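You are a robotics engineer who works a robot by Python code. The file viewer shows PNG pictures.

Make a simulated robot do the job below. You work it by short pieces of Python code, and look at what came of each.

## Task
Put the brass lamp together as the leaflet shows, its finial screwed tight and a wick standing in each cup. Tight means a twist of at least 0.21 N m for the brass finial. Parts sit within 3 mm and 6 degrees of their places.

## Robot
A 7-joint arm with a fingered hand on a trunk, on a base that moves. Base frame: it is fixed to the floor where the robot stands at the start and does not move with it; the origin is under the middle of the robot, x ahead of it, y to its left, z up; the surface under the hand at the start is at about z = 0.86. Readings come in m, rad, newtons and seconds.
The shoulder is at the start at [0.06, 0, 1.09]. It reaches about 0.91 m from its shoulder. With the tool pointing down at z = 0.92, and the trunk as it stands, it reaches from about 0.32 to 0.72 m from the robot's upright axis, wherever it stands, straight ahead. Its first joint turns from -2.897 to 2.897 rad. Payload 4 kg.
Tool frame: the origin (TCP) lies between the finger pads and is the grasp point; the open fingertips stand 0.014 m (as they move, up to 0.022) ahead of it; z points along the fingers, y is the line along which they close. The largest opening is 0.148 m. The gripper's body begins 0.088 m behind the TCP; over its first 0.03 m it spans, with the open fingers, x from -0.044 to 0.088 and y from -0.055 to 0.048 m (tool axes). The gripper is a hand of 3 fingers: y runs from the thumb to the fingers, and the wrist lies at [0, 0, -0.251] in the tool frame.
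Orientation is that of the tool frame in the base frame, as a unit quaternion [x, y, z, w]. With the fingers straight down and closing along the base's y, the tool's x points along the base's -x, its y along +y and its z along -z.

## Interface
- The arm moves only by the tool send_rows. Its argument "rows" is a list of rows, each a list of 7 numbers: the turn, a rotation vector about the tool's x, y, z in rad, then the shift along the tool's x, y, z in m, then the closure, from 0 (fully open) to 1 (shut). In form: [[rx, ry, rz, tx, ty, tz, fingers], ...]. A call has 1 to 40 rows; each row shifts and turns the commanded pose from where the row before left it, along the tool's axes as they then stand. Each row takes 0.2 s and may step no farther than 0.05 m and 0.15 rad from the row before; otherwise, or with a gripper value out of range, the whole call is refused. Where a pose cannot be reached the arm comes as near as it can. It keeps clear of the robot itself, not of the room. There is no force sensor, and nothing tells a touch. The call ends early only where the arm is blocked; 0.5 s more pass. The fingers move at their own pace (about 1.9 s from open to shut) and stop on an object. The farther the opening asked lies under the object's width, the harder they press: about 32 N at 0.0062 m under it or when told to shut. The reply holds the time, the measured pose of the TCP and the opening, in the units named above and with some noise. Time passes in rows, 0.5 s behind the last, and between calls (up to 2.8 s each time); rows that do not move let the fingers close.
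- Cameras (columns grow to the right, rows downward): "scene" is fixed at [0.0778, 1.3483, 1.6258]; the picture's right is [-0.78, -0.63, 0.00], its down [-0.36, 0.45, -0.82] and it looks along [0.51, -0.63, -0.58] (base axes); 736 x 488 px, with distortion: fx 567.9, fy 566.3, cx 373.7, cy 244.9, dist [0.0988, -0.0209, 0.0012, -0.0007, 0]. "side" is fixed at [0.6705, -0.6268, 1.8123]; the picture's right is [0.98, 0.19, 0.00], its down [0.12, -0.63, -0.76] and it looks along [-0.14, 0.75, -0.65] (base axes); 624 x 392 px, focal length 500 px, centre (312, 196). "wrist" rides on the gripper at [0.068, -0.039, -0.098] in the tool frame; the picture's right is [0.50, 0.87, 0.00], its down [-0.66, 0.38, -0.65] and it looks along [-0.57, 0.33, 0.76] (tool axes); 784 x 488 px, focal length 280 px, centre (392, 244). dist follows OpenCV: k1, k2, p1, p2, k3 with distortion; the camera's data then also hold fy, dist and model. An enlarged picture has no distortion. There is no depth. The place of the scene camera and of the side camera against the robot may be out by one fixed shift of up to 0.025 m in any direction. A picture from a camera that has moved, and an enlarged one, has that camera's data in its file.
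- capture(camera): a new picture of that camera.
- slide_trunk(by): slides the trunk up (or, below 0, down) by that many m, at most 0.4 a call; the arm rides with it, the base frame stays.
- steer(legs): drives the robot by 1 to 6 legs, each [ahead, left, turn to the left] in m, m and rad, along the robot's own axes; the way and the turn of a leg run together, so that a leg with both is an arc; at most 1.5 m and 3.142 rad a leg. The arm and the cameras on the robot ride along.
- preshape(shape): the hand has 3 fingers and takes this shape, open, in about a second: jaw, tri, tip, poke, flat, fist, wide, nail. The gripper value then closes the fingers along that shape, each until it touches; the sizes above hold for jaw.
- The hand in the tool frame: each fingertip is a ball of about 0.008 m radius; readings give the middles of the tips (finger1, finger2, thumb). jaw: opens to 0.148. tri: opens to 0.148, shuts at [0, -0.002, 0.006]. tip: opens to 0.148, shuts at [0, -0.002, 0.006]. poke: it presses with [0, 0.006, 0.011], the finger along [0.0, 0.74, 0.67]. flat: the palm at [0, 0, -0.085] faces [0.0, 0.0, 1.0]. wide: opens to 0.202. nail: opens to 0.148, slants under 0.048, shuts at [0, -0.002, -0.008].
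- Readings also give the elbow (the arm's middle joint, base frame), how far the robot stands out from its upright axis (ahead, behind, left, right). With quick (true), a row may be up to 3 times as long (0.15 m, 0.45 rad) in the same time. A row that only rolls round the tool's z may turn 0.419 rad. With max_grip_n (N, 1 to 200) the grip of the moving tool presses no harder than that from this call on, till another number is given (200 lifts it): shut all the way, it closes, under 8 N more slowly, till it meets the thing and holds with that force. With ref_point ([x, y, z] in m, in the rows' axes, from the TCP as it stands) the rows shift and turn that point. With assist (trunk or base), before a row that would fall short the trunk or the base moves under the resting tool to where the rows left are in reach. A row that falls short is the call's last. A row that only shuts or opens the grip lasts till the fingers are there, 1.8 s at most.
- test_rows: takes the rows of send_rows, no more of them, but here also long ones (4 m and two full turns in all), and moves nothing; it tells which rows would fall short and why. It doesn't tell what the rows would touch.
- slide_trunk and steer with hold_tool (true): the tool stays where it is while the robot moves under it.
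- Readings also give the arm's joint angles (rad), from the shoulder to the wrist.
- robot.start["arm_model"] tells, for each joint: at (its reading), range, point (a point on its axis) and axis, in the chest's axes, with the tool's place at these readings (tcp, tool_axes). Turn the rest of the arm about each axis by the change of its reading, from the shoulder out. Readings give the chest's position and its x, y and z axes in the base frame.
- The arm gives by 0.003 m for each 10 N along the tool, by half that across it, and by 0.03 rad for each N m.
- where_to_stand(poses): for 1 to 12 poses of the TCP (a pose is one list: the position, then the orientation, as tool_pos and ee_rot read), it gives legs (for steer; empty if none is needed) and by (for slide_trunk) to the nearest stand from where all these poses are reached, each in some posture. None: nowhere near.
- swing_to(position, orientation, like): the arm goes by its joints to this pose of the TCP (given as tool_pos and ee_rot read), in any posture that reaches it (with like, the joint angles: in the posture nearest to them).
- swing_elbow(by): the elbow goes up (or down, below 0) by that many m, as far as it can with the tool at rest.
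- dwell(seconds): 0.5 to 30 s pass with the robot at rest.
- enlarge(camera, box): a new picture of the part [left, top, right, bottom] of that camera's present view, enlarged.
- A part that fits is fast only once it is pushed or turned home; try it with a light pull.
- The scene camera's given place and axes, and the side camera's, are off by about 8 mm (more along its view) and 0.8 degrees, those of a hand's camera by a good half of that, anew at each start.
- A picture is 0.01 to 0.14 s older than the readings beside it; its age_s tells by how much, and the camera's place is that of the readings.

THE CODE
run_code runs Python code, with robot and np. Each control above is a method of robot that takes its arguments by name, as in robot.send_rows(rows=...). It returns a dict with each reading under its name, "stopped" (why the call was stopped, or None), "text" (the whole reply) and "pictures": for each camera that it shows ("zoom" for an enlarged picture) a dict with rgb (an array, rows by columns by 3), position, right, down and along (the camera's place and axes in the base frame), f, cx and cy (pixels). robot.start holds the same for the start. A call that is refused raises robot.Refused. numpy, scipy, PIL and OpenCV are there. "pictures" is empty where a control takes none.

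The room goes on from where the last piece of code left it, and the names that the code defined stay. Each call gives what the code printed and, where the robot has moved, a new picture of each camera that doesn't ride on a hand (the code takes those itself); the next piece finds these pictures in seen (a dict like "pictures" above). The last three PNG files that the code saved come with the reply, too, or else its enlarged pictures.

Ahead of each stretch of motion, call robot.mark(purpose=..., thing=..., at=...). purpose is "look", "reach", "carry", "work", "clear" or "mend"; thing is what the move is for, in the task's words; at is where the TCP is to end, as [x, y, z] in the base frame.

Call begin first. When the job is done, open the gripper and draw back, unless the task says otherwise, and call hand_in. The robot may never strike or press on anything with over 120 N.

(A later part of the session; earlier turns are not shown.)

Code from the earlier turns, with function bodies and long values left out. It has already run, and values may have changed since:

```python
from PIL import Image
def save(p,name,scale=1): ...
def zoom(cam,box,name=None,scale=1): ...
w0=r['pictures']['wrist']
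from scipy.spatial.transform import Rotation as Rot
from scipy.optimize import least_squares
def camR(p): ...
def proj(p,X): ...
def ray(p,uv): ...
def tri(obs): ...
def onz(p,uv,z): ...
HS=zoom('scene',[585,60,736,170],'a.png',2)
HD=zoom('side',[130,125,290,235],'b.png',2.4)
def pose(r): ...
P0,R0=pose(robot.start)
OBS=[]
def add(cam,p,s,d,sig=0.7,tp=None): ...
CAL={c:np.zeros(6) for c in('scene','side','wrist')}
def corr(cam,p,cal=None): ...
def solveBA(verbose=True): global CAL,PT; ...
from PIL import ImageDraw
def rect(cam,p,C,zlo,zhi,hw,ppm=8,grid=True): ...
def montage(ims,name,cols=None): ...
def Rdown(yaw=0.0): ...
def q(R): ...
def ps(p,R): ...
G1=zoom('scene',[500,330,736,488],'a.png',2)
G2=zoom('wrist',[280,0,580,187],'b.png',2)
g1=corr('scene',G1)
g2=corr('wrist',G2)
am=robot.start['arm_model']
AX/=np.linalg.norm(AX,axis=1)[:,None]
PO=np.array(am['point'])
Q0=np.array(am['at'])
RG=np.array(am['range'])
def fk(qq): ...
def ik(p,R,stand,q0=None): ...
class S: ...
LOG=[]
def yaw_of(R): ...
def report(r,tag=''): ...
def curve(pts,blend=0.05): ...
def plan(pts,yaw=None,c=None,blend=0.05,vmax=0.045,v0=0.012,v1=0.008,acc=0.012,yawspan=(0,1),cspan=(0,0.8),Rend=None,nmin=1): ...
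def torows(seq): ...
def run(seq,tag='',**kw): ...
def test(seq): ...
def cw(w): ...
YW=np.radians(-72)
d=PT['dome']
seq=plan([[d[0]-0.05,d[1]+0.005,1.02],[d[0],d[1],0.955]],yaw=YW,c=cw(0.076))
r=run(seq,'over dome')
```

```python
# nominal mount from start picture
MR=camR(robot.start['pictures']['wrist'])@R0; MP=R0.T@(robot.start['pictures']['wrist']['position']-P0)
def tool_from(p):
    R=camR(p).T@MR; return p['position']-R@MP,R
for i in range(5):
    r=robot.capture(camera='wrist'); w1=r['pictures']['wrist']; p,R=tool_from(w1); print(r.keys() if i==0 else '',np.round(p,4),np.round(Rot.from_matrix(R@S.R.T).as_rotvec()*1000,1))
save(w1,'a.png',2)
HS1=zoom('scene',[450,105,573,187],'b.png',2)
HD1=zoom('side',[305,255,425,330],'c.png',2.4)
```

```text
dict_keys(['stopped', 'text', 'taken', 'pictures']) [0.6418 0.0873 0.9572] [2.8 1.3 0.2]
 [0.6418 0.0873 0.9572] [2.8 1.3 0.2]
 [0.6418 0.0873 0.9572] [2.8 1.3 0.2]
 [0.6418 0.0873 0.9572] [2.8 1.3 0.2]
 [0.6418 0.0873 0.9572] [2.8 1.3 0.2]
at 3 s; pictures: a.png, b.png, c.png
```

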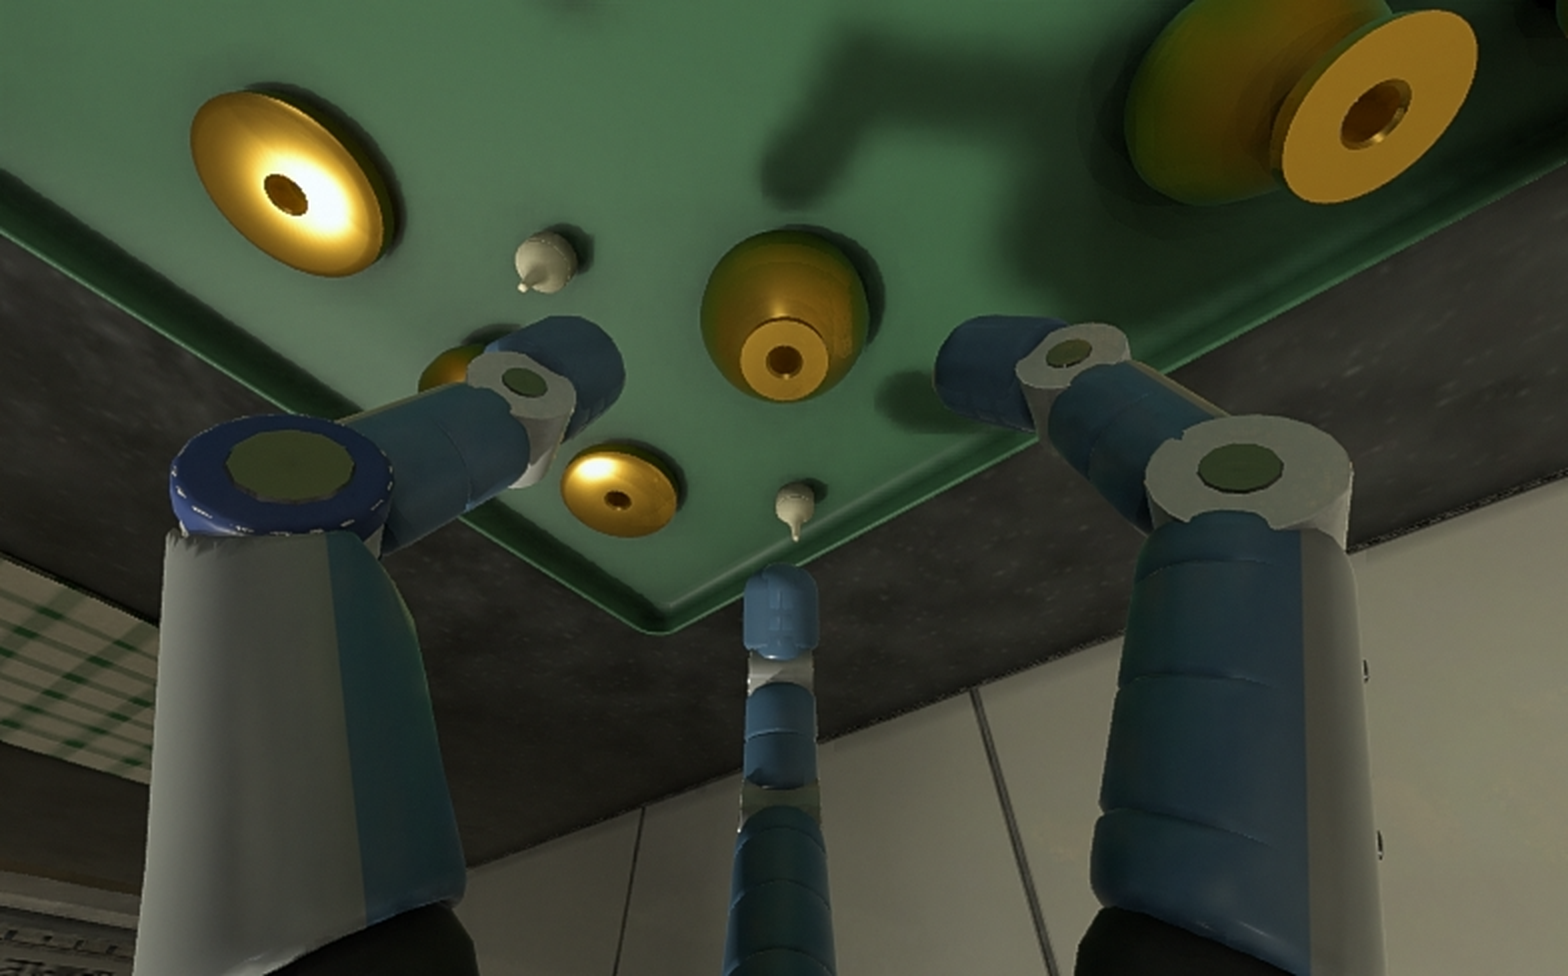

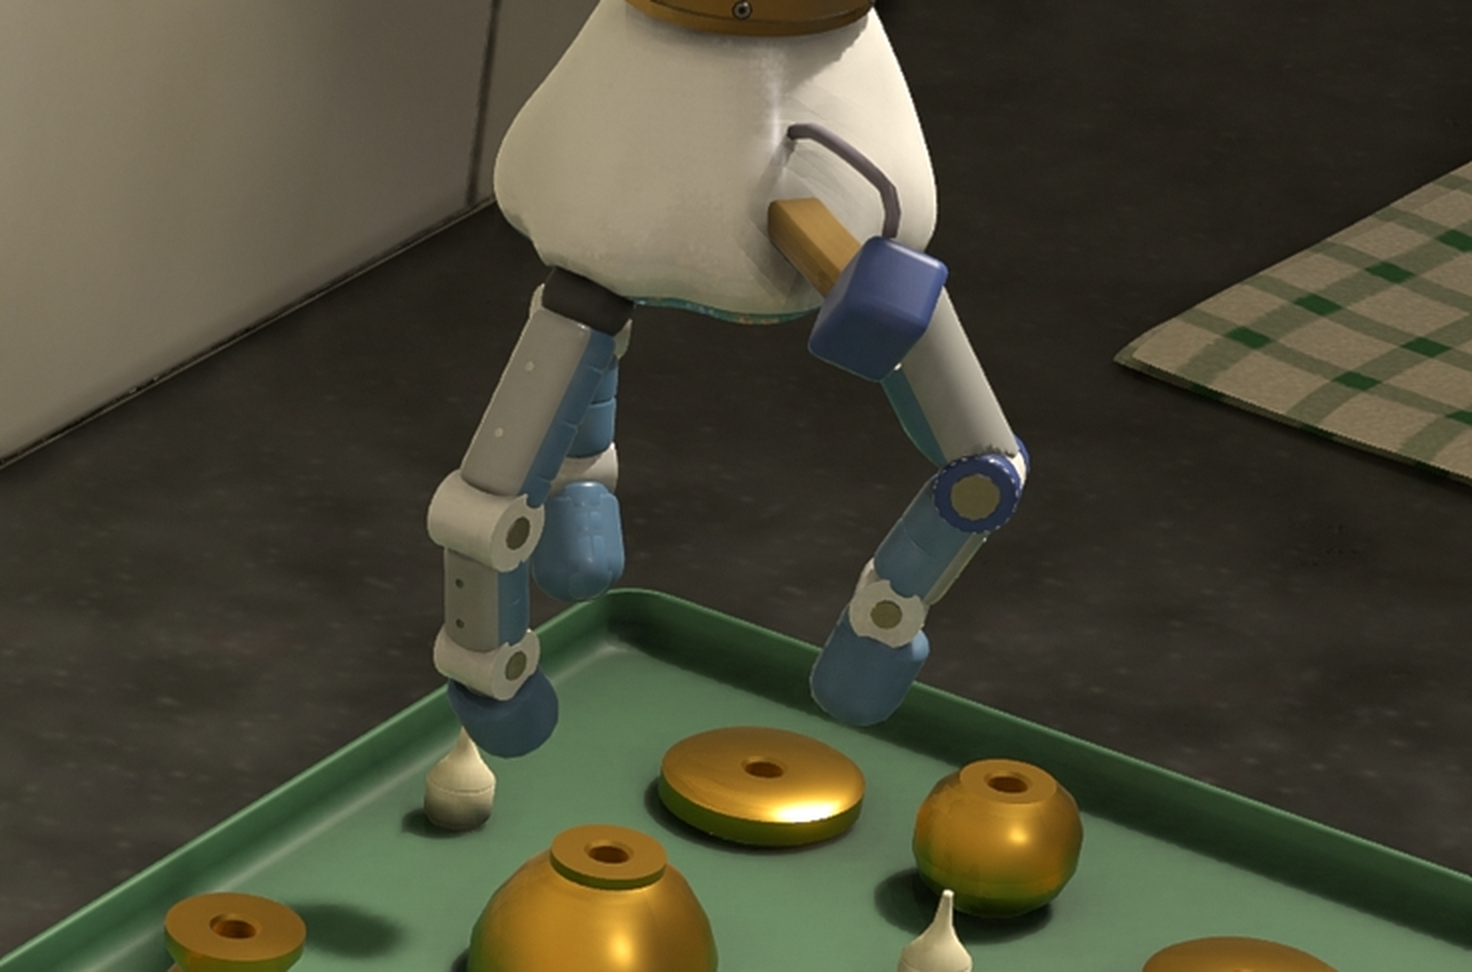

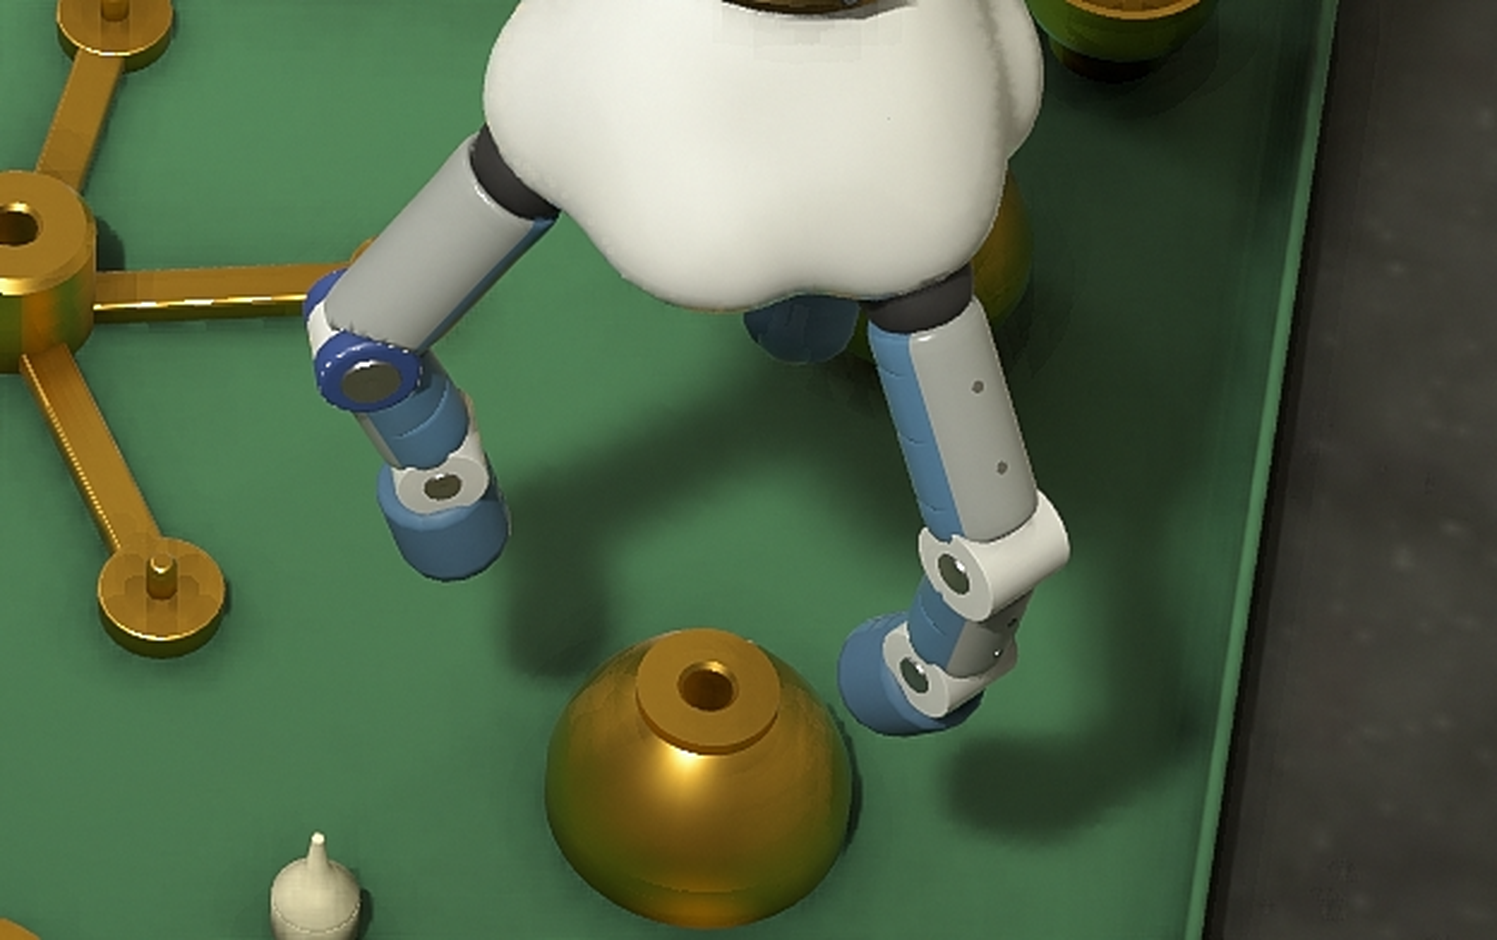

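```python
VIEW={}  # view id -> nominal tool pose
VIEW['v0']=(P0,R0)
for i,o in enumerate(OBS):
    if o[0]=='wrist': OBS[i]=o[:5]+('v0',)
OBS=[o for o in OBS if not o[2].endswith('_0')]
KNOWN={}
VIEW['v1']=((pose(S.last)[0]+tool_from(w1)[0])/2,tool_from(w1)[1])
add('wrist',w1,2,dict(dome=(784,360.5),ringB=(286,194),ringA=(618,500),wickD=(523,288),wickC=(796,538),vase=(1376,114)),0.5,'v1')
# hand discs: name = H:view:finger:joint:side  (side +1 = ccw about tool z)
HOBS=[]
def addh(cam,p,s,view,d,sig=0.8):
    for k,uv in d.items(): HOBS.append((cam,{a:b for a,b in p.items() if a!='rgb'},view,k,np.array(uv,float)/s,sig))
# fingers azimuth in tool: f1 30, f2 150, th 270 ; camera at 330 sees th side +1, f1 side -1
addh('wrist',w1,2,'v1',{('th','d',1):(524,381),('th','m',1):(290,466),('f1','d',-1):(1068,352),('f1','m',-1):(1240,467)})
addh('scene',HS1,2,'v1',{('th','d',1):(886,614),('th','m',1):(975,495),('f1','d',-1):(516,664),('f1','m',-1):(517,533)})
addh('side',HD1,2.4,'v1',{('th','d',-1):(442,486),('th','m',-1):(372,380),('f2','d',1):(914,674),('f2','m',1):(953,573)})
addh('wrist',w0,1.5,'v0',{('th','d',1):(245,223),('th','m',1):(203,348),('f1','d',-1):(920,224),('f1','m',-1):(965,350)})
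addh('scene',HS,2,'v0',{('f2','d',-1):(423,608),('f2','m',-1):(511,481),('f1','d',1):(1003,761),('f1','m',1):(1006,604)})
addh('side',HD,2.4,'v0',{('f2','d',1):(1036,515),('f2','m',1):(981,425),('f1','d',-1):(499,446),('th','d',-1):(635,772),('th','m',-1):(641,634)},1.0)
AZ=dict(f1=30,f2=150,th=270)
def mounted(p,view,dv,cal):
    # wrist picture re-posed on the view's tool pose
    P,R=VIEW[view]; P=P+dv[:3]; R=Rot.from_rotvec(dv[3:]).as_matrix()@R
    q_=dict(p); q_['position']=P+R@MP; q_['right'],q_['down'],q_['along']=MR@R.T
    return corr('wrist',q_,cal)
def solveBA(verbose=True):
    global CAL,PT,DV,HP
    names=sorted({o[2] for o in OBS}); views=sorted(VIEW); hv=sorted({h[2] for h in HOBS})
    X0=[PT[n] if n in PT else tri([(corr(o[0],o[1]),o[3]) for o in OBS if o[2]==n])[0] for n in names]
    x0=np.r_[CAL['scene'],CAL['side'],CAL['wrist'],np.zeros(6*len(views)),np.tile([0.05,-0.01,0.06,-0.04],len(hv)),[0.009,0.009,0.009,0.009],np.ravel(X0)]
    a=18;b=a+6*len(views);c_=b+4*len(hv);d_=c_+4
    def un(x):
        return dict(scene=x[:6],side=x[6:12],wrist=x[12:18]),dict(zip(views,x[a:b].reshape(-1,6))),dict(zip(hv,x[b:c_].reshape(-1,4))),x[c_:d_],dict(zip(names,x[d_:].reshape(-1,3)))
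    def res(x):
        cal,dv,hp,hw,pt=un(x); r=[]; cache={}
        def cam_(cam,p,v):
            k=(cam,v if cam=='wrist' else None)
            if k not in cache: cache[k]=mounted(p,v,dv[v],cal) if cam=='wrist' else corr(cam,p,cal); cache[k]['R']=camR(cache[k])
            return cache[k]
        def pj(cam,p,v,X):
            C=cam_(cam,p,v); y=C['R']@(X-C['position']); return np.array([p['f']*y[0]/y[2]+p['cx'],p['f']*y[1]/y[2]+p['cy']])
        for cam,p,n,uv,s,v in OBS: r+=list((pj(cam,p,v,pt[n])-uv)/s)
        for cam,p,v,(f,j,sd),uv,s in HOBS:
            rho,z=hp[v][:2] if j=='d' else hp[v][2:]; h=hw[(j=='m')+2*(f=='th')]; az=np.radians(AZ[f])
            X=np.array([rho*np.cos(az)-sd*h*np.sin(az),rho*np.sin(az)+sd*h*np.cos(az),z])
            P,R=VIEW[v]; X=P+dv[v][:3]+Rot.from_rotvec(dv[v][3:]).as_matrix()@R@X
            r+=list((pj(cam,p,v,X)-uv)/s)
        for c in('scene','side'): r+=list(cal[c][:3]/0.015)+list(cal[c][3:]/0.012)
        r+=list(cal['wrist'][:3]/0.004)+list(cal['wrist'][3:]/0.007)
        for v in views: r+=list(dv[v][:3]/0.0007)+list(dv[v][3:]/0.002)
        for g in('wick','cup','pin','ring'):
            zs=np.array([pt[n][2] for n in names if n.startswith(g)]); r+=list((zs-zs.mean())/0.0003)
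        r+=list((pt['rodtop']-pt['rodbot'])[:2]/0.0003)+list((pt['rodsh']-pt['rodbot'])[:2]/0.0003)
        return np.array(r)
    s=least_squares(res,x0,x_scale=0.001,loss='soft_l1',max_nfev=60)
    CAL,DV,HP,hw,PT=un(s.x)
    if verbose:
        print('cost',s.cost,len(s.fun))
        for c in CAL: print(c,np.round(CAL[c],4))
        for v in views: print(v,np.round(DV[v]*1000,1),np.round(HP.get(v,np.zeros(1))*1000,1))
        print('hw',hw)
        for n in names: print(n,np.round(PT[n],4))
        for i,o in enumerate(OBS):
            e=s.fun[2*i:2*i+2]*o[4]
            if np.linalg.norm(e)>1.2: print('res',o[0],o[2],np.round(e,1))
        for i,o in enumerate(HOBS):
            e=s.fun[2*(i+len(OBS)):2*(i+len(OBS))+2]*o[5]
            if np.linalg.norm(e)>1.2: print('res',o[0],o[2],o[3],np.round(e,1))
    return s
s=solveBA()
cov=np.linalg.inv(s.jac.T@s.jac); print(np.round(np.sqrt(np.diag(cov))[np.r_[0:18,-6:0]],4))
```

```text
cost 125.93735924880872 293
scene [ 0.0015 -0.0009 -0.0149 -0.0004 -0.0091 -0.0007]
side [-0.0038 -0.017  -0.0005 -0.0001  0.0031  0.0075]
wrist [-0.0006 -0.0001  0.0015 -0.007  -0.0008  0.0006]
v0 [0.3 0.  0.4 0.2 0.4 0. ] [ 78.1 -18.1  66.2 -50.4]
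v1 [-0.3 -0.  -0.5 -1.2  0.6  0.1] [ 54.4 -14.6  64.3 -49.4]
hw [0.00785331 0.00907785 0.00673497 0.00915194]
ball [ 0.5919 -0.0088  0.8974]
cupA [0.7057 0.2922 0.8963]
cupB [0.6352 0.3495 0.8962]
cupC [0.5492 0.304  0.8961]
cupD [0.4135 0.0686 0.8961]
cupE [ 0.4094 -0.0201  0.8962]
dish [0.439  0.3444 0.8866]
dome [0.6447 0.0868 0.9013]
finial [0.6135 0.2962 0.9296]
hub [0.4982 0.1767 0.8935]
pin1 [0.5736 0.1958 0.881 ]
pin2 [0.5034 0.2543 0.881 ]
pin3 [0.4258 0.2053 0.8809]
pin4 [0.4485 0.1167 0.881 ]
pin5 [0.5397 0.1108 0.881 ]
ringA [ 0.6548 -0.0156  0.8775]
ringB [0.5204 0.0083 0.8775]
rodbot [0.6531 0.5552 0.9035]
rodsh [0.6531 0.5552 1.1262]
rodtop [0.6531 0.5552 1.1443]
spool [0.5285 0.3739 0.9056]
vase [0.6706 0.2123 0.9274]
wickA [0.7139 0.351  0.8955]
wickB [0.5646 0.3512 0.8954]
wickC [0.7077 0.0364 0.8954]
wickD [0.5804 0.0452 0.8954]
wickE [0.4687 0.06   0.8954]
res wrist pin1 [-0.1  1.9]
res wrist pin3 [-0.4  1.4]
res side rodbot [-0.8 -0.9]
res wrist v1 ('th', 'd', 1) [-7.4 -7. ]
res wrist v1 ('th', 'm', 1) [ 2.9 -0.1]
res wrist v1 ('f1', 'd', -1) [-9.9  4.9]
res wrist v1 ('f1', 'm', -1) [ 9.1 -0. ]
res scene v1 ('th', 'd', 1) [7.8 8.6]
res scene v1 ('th', 'm', 1) [-1.3  0.6]
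res scene v1 ('f1', 'd', -1) [ 2.2 -1.2]
res scene v1 ('f1', 'm', -1) [-1.5 -2.1]
res side v1 ('th', 'd', -1) [-8.8  3.3]
res side v1 ('f2', 'd', 1) [-4.7 -5.2]
res side v1 ('f2', 'm', 1) [1.9 0.2]
res wrist v0 ('th', 'd', 1) [1.7 3.5]
res wrist v0 ('th', 'm', 1) [-1.4  0.2]
res side v0 ('th', 'd', -1) [-1.2 -0.2]
[0.0031 0.0038 0.0046 0.0012 0.0017 0.0014 0.0025 0.0036 0.0039 0.0015
 0.0022 0.0016 0.0003 0.0026 0.003  0.0016 0.0021 0.0018 0.0007 0.0007
 0.0042 0.0006 0.0006 0.0042]
at 3 s; pictures: none, as the robot has not moved
```

```python
def solveBA(verbose=True):
    global CAL,PT,DV,HP
    names=sorted({o[2] for o in OBS}); views=sorted(VIEW); hv=sorted({h[2] for h in HOBS})
    X0=[PT[n] if n in PT else tri([(corr(o[0],o[1]),o[3]) for o in OBS if o[2]==n])[0] for n in names]
    h0=[0.05,-0.01,0.06,-0.04]*2
    x0=np.r_[CAL['scene'],CAL['side'],CAL['wrist'],np.zeros(6*len(views)),np.tile(h0,len(hv)),[0.009,0.009,0.009,0.009],np.ravel(X0)]
    a=18;b=a+6*len(views);c_=b+8*len(hv);d_=c_+4
    def un(x):
        return dict(scene=x[:6],side=x[6:12],wrist=x[12:18]),dict(zip(views,x[a:b].reshape(-1,6))),dict(zip(hv,x[b:c_].reshape(-1,8))),x[c_:d_],dict(zip(names,x[d_:].reshape(-1,3)))
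    def res(x):
        cal,dv,hp,hw,pt=un(x); r=[]; cache={}
        def cam_(cam,p,v):
            k=(cam,v if cam=='wrist' else None)
            if k not in cache: cache[k]=mounted(p,v,dv[v],cal) if cam=='wrist' else corr(cam,p,cal); cache[k]['R']=camR(cache[k])
            return cache[k]
        def pj(cam,p,v,X):
            C=cam_(cam,p,v); y=C['R']@(X-C['position']); return np.array([p['f']*y[0]/y[2]+p['cx'],p['f']*y[1]/y[2]+p['cy']])
        for cam,p,n,uv,s,v in OBS: r+=list((pj(cam,p,v,pt[n])-uv)/s)
        for cam,p,v,(f,j,sd),uv,s in HOBS:
            i0=2*(j=='m')+4*(f=='th'); rho,z=hp[v][i0:i0+2]; h=hw[(j=='m')+2*(f=='th')]; az=np.radians(AZ[f])
            X=np.array([rho*np.cos(az)-sd*h*np.sin(az),rho*np.sin(az)+sd*h*np.cos(az),z])
            P,R=VIEW[v]; X=P+dv[v][:3]+Rot.from_rotvec(dv[v][3:]).as_matrix()@R@X
            r+=list((pj(cam,p,v,X)-uv)/s)
        for c in('scene','side'): r+=list(cal[c][:3]/0.015)+list(cal[c][3:]/0.012)
        r+=list(cal['wrist'][:3]/0.004)+list(cal['wrist'][3:]/0.007)
        for v in views: r+=list(dv[v][:3]/0.0007)+list(dv[v][3:]/0.002)
        for v in hv: r+=list((hp[v]-h0)/0.1)
        for g in('wick','cup','pin','ring'):
            zs=np.array([pt[n][2] for n in names if n.startswith(g)]); r+=list((zs-zs.mean())/0.0003)
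        r+=list((pt['rodtop']-pt['rodbot'])[:2]/0.0003)+list((pt['rodsh']-pt['rodbot'])[:2]/0.0003)
        return np.array(r)
    s=least_squares(res,x0,x_scale=0.001,loss='soft_l1',max_nfev=60)
    CAL,DV,HP,hw,PT=un(s.x)
    if verbose:
        print('cost',s.cost,len(s.fun))
        for c in CAL: print(c,np.round(CAL[c],4))
        for v in views: print(v,np.round(DV[v]*1000,1),np.round(HP.get(v,np.zeros(1))*1000,1))
        print('hw',hw)
        print({n:list(map(float,np.round(PT[n],4))) for n in names})
        for i,o in enumerate(OBS):
            e=s.fun[2*i:2*i+2]*o[4]
            if np.linalg.norm(e)>1.2: print('res',o[0],o[2],np.round(e,1))
        for i,o in enumerate(HOBS):
            e=s.fun[2*(i+len(OBS)):2*(i+len(OBS))+2]*o[5]
            if np.linalg.norm(e)>1.2: print('res',o[0],o[2],o[3],np.round(e,1))
    return s
s=solveBA()
cov=np.linalg.inv(s.jac.T@s.jac); print(np.round(np.sqrt(np.diag(cov))[np.r_[0:18,-6:0]],4))
def overlay(cam,p,pts,name,scale=2,view=None,rad=None):
    C=mounted(p,view,DV.get(view,np.zeros(6)),CAL) if view else corr(cam,p)
    im=Image.fromarray(np.asarray(p['rgb']).astype(np.uint8)); im=im.resize((int(im.width*scale),int(im.height*scale)),Image.LANCZOS); d=ImageDraw.Draw(im)
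    for X in pts:
        u,v=proj(C,X)[0]*scale; d.line([u-5,v,u+5,v],fill=(255,0,0)); d.line([u,v-5,u,v+5],fill=(255,0,0))
        if rad:
            rr=rad*p['f']*scale/((X-C['position'])@C['along']); d.ellipse([u-rr,v-rr,u+rr,v+rr],outline=(255,0,0))
    im.save(name)
P,R=VIEW['v1']; tips=[P+DV['v1'][:3]+R@np.array(t) for t in S.last['fingertips']]
overlay('scene',HS1,tips,'a.png',rad=0.008); overlay('wrist',w1,tips,'b.png',view='v1',rad=0.008)
```

```text
cost 23.16751705288086 309
scene [ 0.0008 -0.0008 -0.0167 -0.0002 -0.0089 -0.0008]
side [-0.0035 -0.0172 -0.001   0.0001  0.0031  0.0072]
wrist [-0.0004 -0.0001  0.0017 -0.0069 -0.0008  0.0005]
v0 [ 0.3  0.   0.4  0.2  0.1 -0.2] [ 78.  -18.2  66.5 -50.2  78.  -18.5  65.6 -50.3]
v1 [-0.3 -0.1 -0.5 -0.   0.3  0.4] [ 57.6 -14.7  63.4 -48.1  50.6 -18.2  64.2 -49.7]
hw [0.00791241 0.00848476 0.00812499 0.00946737]
{'ball': [0.5923, -0.0087, 0.8971], 'cupA': [0.7062, 0.2926, 0.8959], 'cupB': [0.6356, 0.3499, 0.8958], 'cupC': [0.5495, 0.3044, 0.8958], 'cupD': [0.4136, 0.0689, 0.8958], 'cupE': [0.4095, -0.0199, 0.8959], 'dish': [0.4392, 0.3448, 0.8863], 'dome': [0.6451, 0.087, 0.9009], 'finial': [0.6139, 0.2966, 0.9293], 'hub': [0.4984, 0.177, 0.8931], 'pin1': [0.574, 0.1961, 0.8807], 'pin2': [0.5036, 0.2546, 0.8806], 'pin3': [0.426, 0.2056, 0.8806], 'pin4': [0.4487, 0.117, 0.8807], 'pin5': [0.54, 0.1111, 0.8807], 'ringA': [0.6552, -0.0154, 0.8772], 'ringB': [0.5207, 0.0085, 0.8772], 'rodbot': [0.6537, 0.5558, 0.9031], 'rodsh': [0.6536, 0.5558, 1.1261], 'rodtop': [0.6536, 0.5558, 1.1442], 'spool': [0.5288, 0.3743, 0.9052], 'vase': [0.6711, 0.2127, 0.9271], 'wickA': [0.7145, 0.3514, 0.8951], 'wickB': [0.565, 0.3516, 0.8951], 'wickC': [0.7081, 0.0366, 0.8951], 'wickD': [0.5807, 0.0454, 0.8951], 'wickE': [0.4689, 0.0602, 0.8951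]}
res wrist pin5 [0.2 1.2]
res wrist pin1 [-0.   1.9]
res wrist pin3 [-0.4  1.4]
res scene v1 ('th', 'd', 1) [1.  0.6]
res scene v1 ('f1', 'd', -1) [-1.3  0.2]
[0.0028 0.0038 0.0047 0.0012 0.0015 0.0013 0.0021 0.0036 0.004  0.0015
 0.0018 0.0015 0.0004 0.0027 0.0031 0.0016 0.0019 0.0016 0.0007 0.0006
 0.0042 0.0006 0.0006 0.0042]
at 3 s; pictures: a.png, b.png
```

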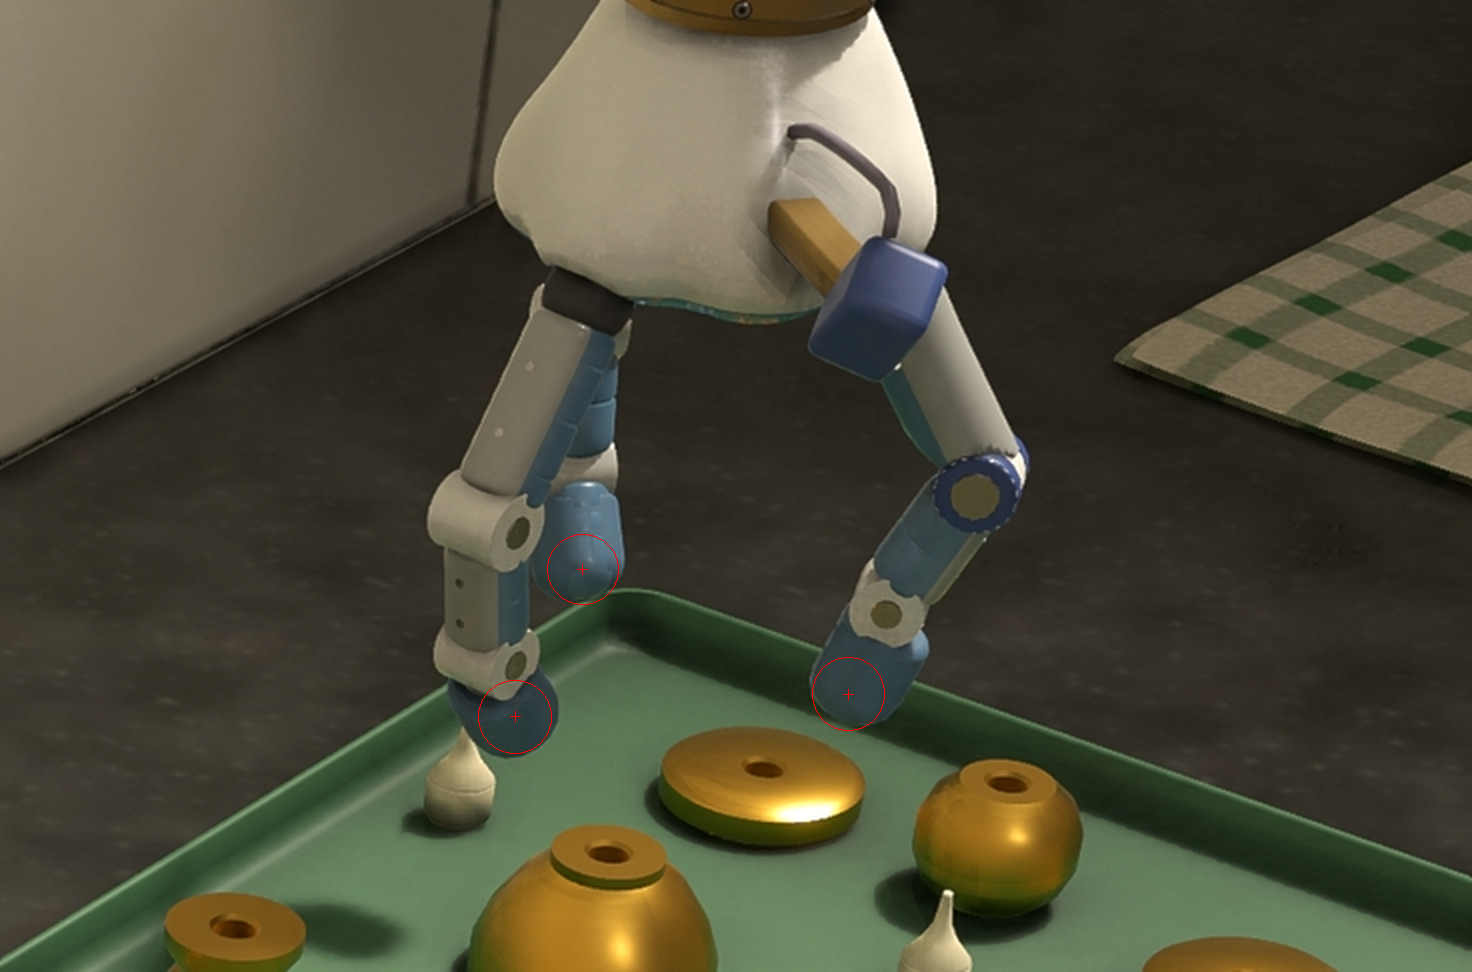

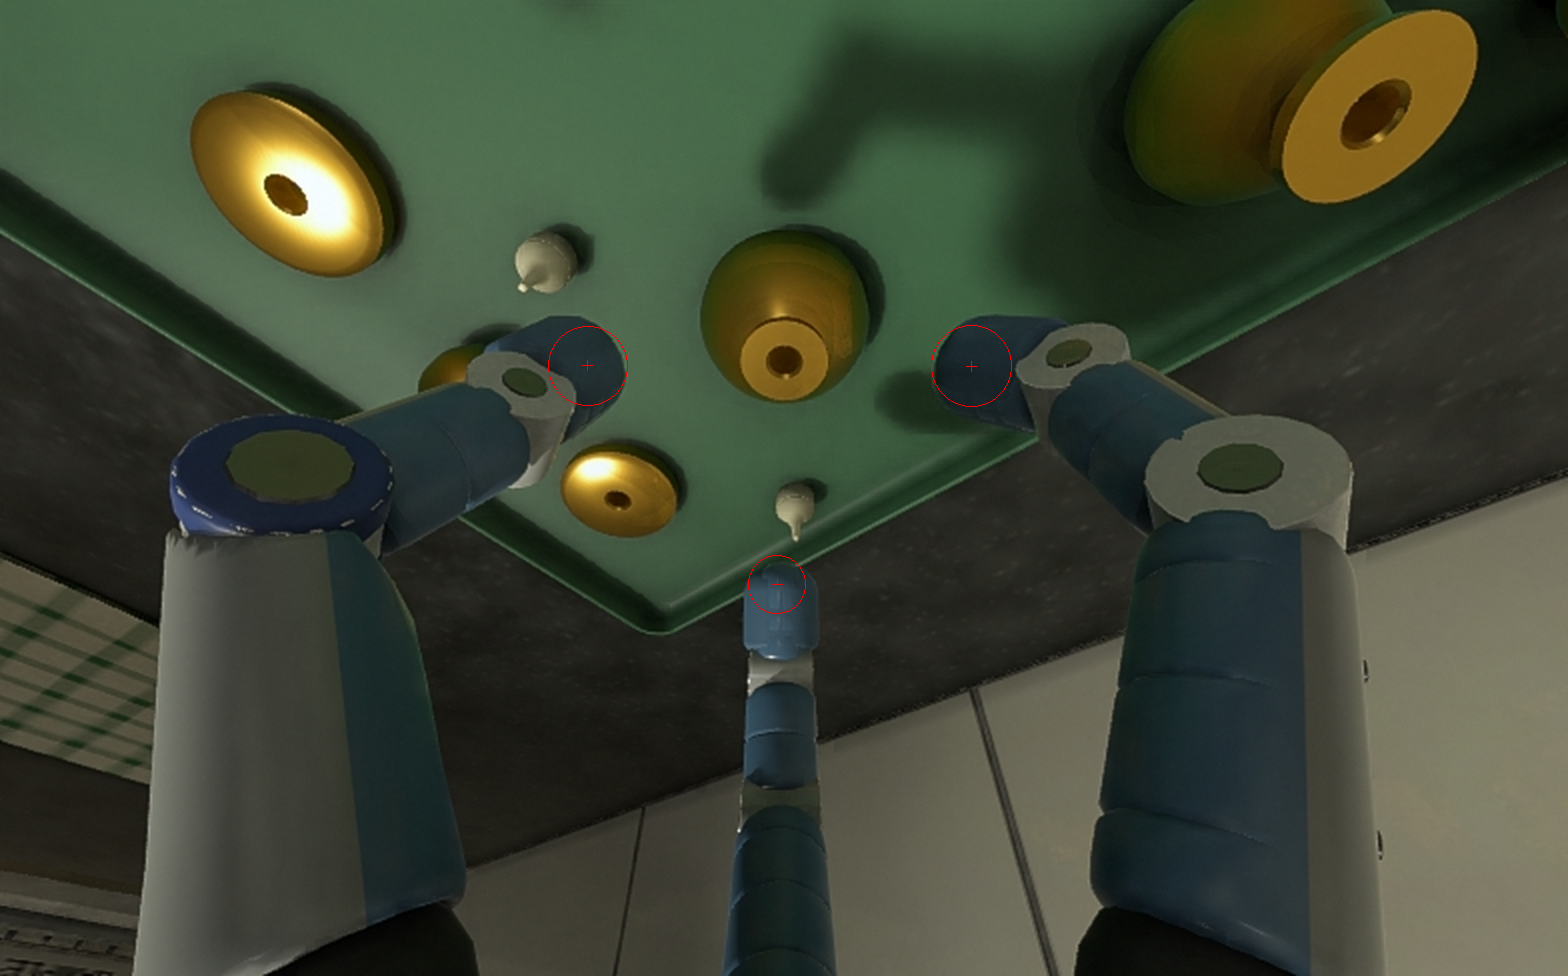

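```python
ZT=0.8665
d=PT['dome']
r=run(plan([[d[0]-0.0018,d[1],0.8812]],v0=0.015,v1=0.005,acc=0.006),'down')
p,_=pose(r)
if np.linalg.norm(p[:2]-d[:2])<0.002 and abs(p[2]-0.882)<0.002:
    r=run([(S.p,S.R,1.0)],'close',max_grip_n=20)
wz=zoom('wrist',[262,150,522,312],'a.png',2)
h1=zoom('scene',[440,135,563,217],'b.png',2)
```

```text
down(5) t 4.3 stop None pos [0.6439 0.0868 0.8804] err mm [ 0.6 -0.2 -0.8] rot err mrad [2.4 3.2 1.3] w 0.0753 q [-0.26  0.94 -0.2   1.16  0.19  1.06 -0.28] chest [0.0003, 0.0002, 1.091]
   tips [[0.0393, 0.0229, 0.0049], [-0.0403, 0.0225, 0.0047], [-0.0001, -0.0463, 0.0063]]
close(1) t 7.2 stop None pos [0.6439 0.0867 0.8809] err mm [ 0.6 -0.3 -0.3] rot err mrad [1.2 1.6 1.3] w 0.0 q [-0.26  0.94 -0.2   1.16  0.19  1.06 -0.28] chest [0.0002, 0.0002, 1.091]
   tips [[0.0061, 0.0042, 0.0058], [-0.006, 0.0044, 0.005], [0.0004, -0.0051, 0.006]]
at 7 s; pictures: scene, side, a.png, b.png
```

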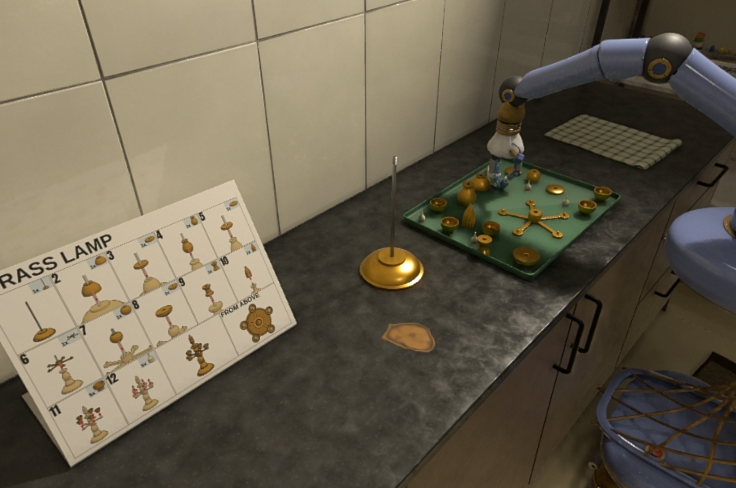

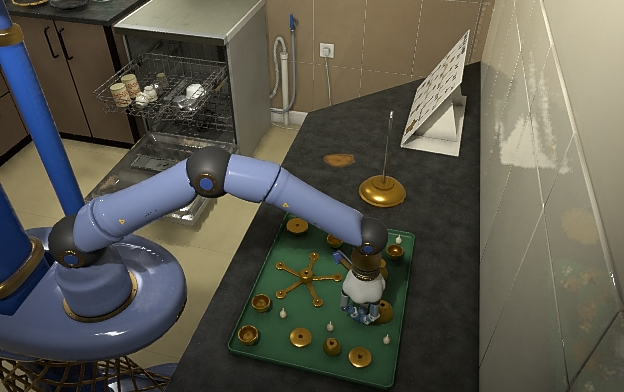

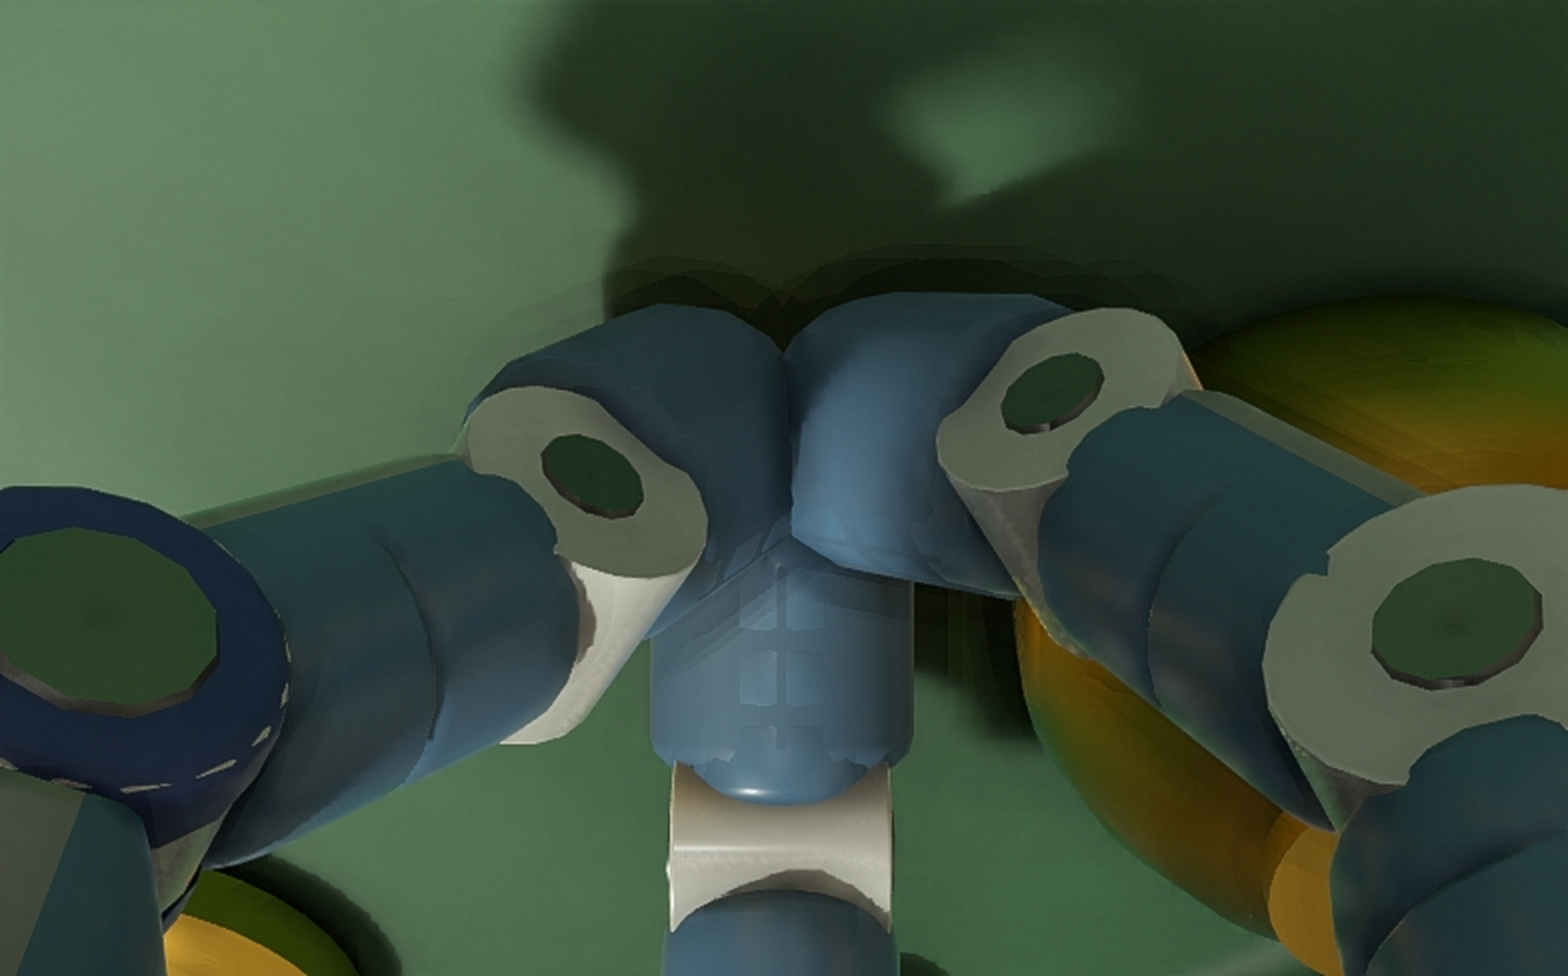

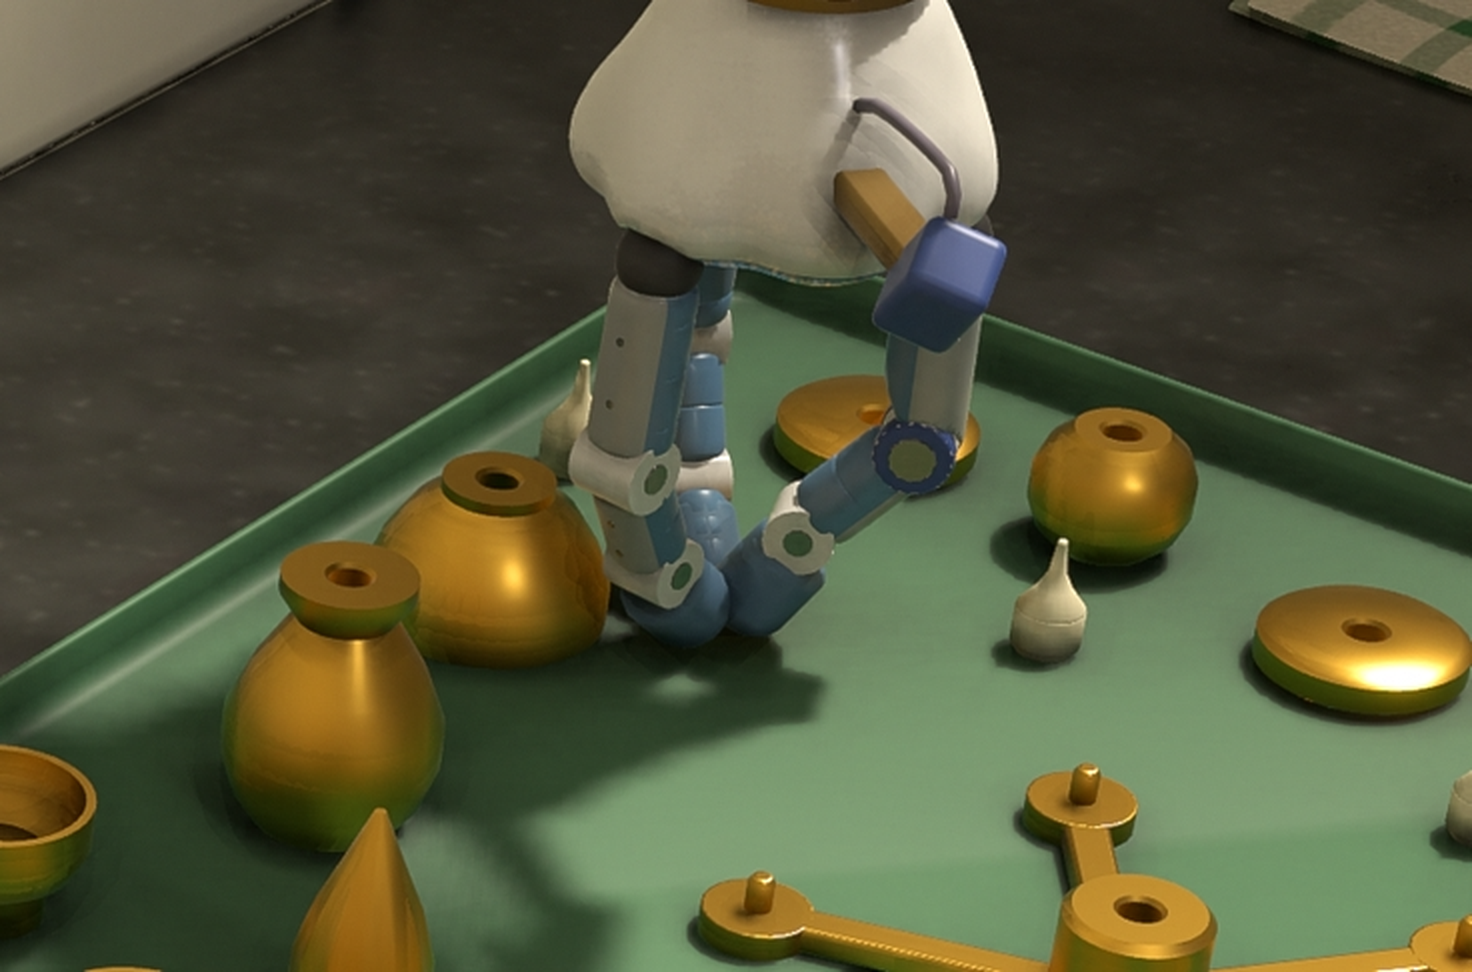

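```python
robot.mark(purpose='mend',thing='dome (step 2)',at=[0.66,0.09,0.945])
r=run(plan([[S.p[0],S.p[1],0.92],[S.p[0]+0.02,S.p[1]+0.004,0.945]],blend=0.015,v0=0.012,v1=0.01),'lift')
r=robot.preshape(shape='tri'); S.c=0.0; report(r,'tri'); print(r['text'])
w2=robot.capture(camera='wrist')['pictures']['wrist']; save(w2,'a.png',2)
h1=zoom('scene',[430,125,553,207],'b.png',2)
h2=zoom('side',[315,270,435,345],'c.png',2.4)
```

```text
lift(4) t 8.5 stop None pos [0.6625 0.0909 0.9437] err mm [-0.8 -0.1 -1.3] rot err mrad [2.4 3.2 1.3] w 0.0 q [-0.26  0.94 -0.24  0.96  0.2   1.26 -0.26] chest [0.0004, 0.0002, 1.091]
   tips [[0.0048, 0.0038, 0.0061], [-0.0055, 0.0042, 0.0059], [0.0002, -0.0052, 0.0054]]
tri t 9.4 stop None pos [0.6625 0.0909 0.9437] err mm [-0.8 -0.1 -1.3] rot err mrad [1.2 1.6 1.3] w 0.138 q [-0.26  0.94 -0.24  0.96  0.2   1.26 -0.26] chest [0.0002, 0.0002, 1.091]
   tips [[0.0681, 0.0384, 0.0065], [-0.0669, 0.0387, 0.0084], [0.0002, -0.077, 0.007]]
time_s: 9.4
tool_pos: [0.6625, 0.0909, 0.9437]
ee_rot: [0.587, 0.809, 0.0, -0.001]
width: 0.138
shape: tri
fingertips: [[0.0681, 0.0384, 0.0065], [-0.0669, 0.0387, 0.0084], [0.0002, -0.077, 0.007]]
joint angles: [-0.258, 0.937, -0.237, 0.962, 0.202, 1.262, -0.264]
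elbow: [0.3451, 0.0625, 1.262]
trunk travel left (down, up): [-0.525, 0.065]
robot x, y, heading: [0.0039, -0.0018, 0.002]
stands out: [0.733, 0.285, 0.342, 0.261]
chest position: [0.0002, 0.0002, 1.091]
chest axes: [[1.0, 0.0, -0.0001], [0.0, 1.0, -0.0001], [0.0001, 0.0001, 1.0]]
at 10 s; pictures: scene, side, a.png, b.png, c.png
```

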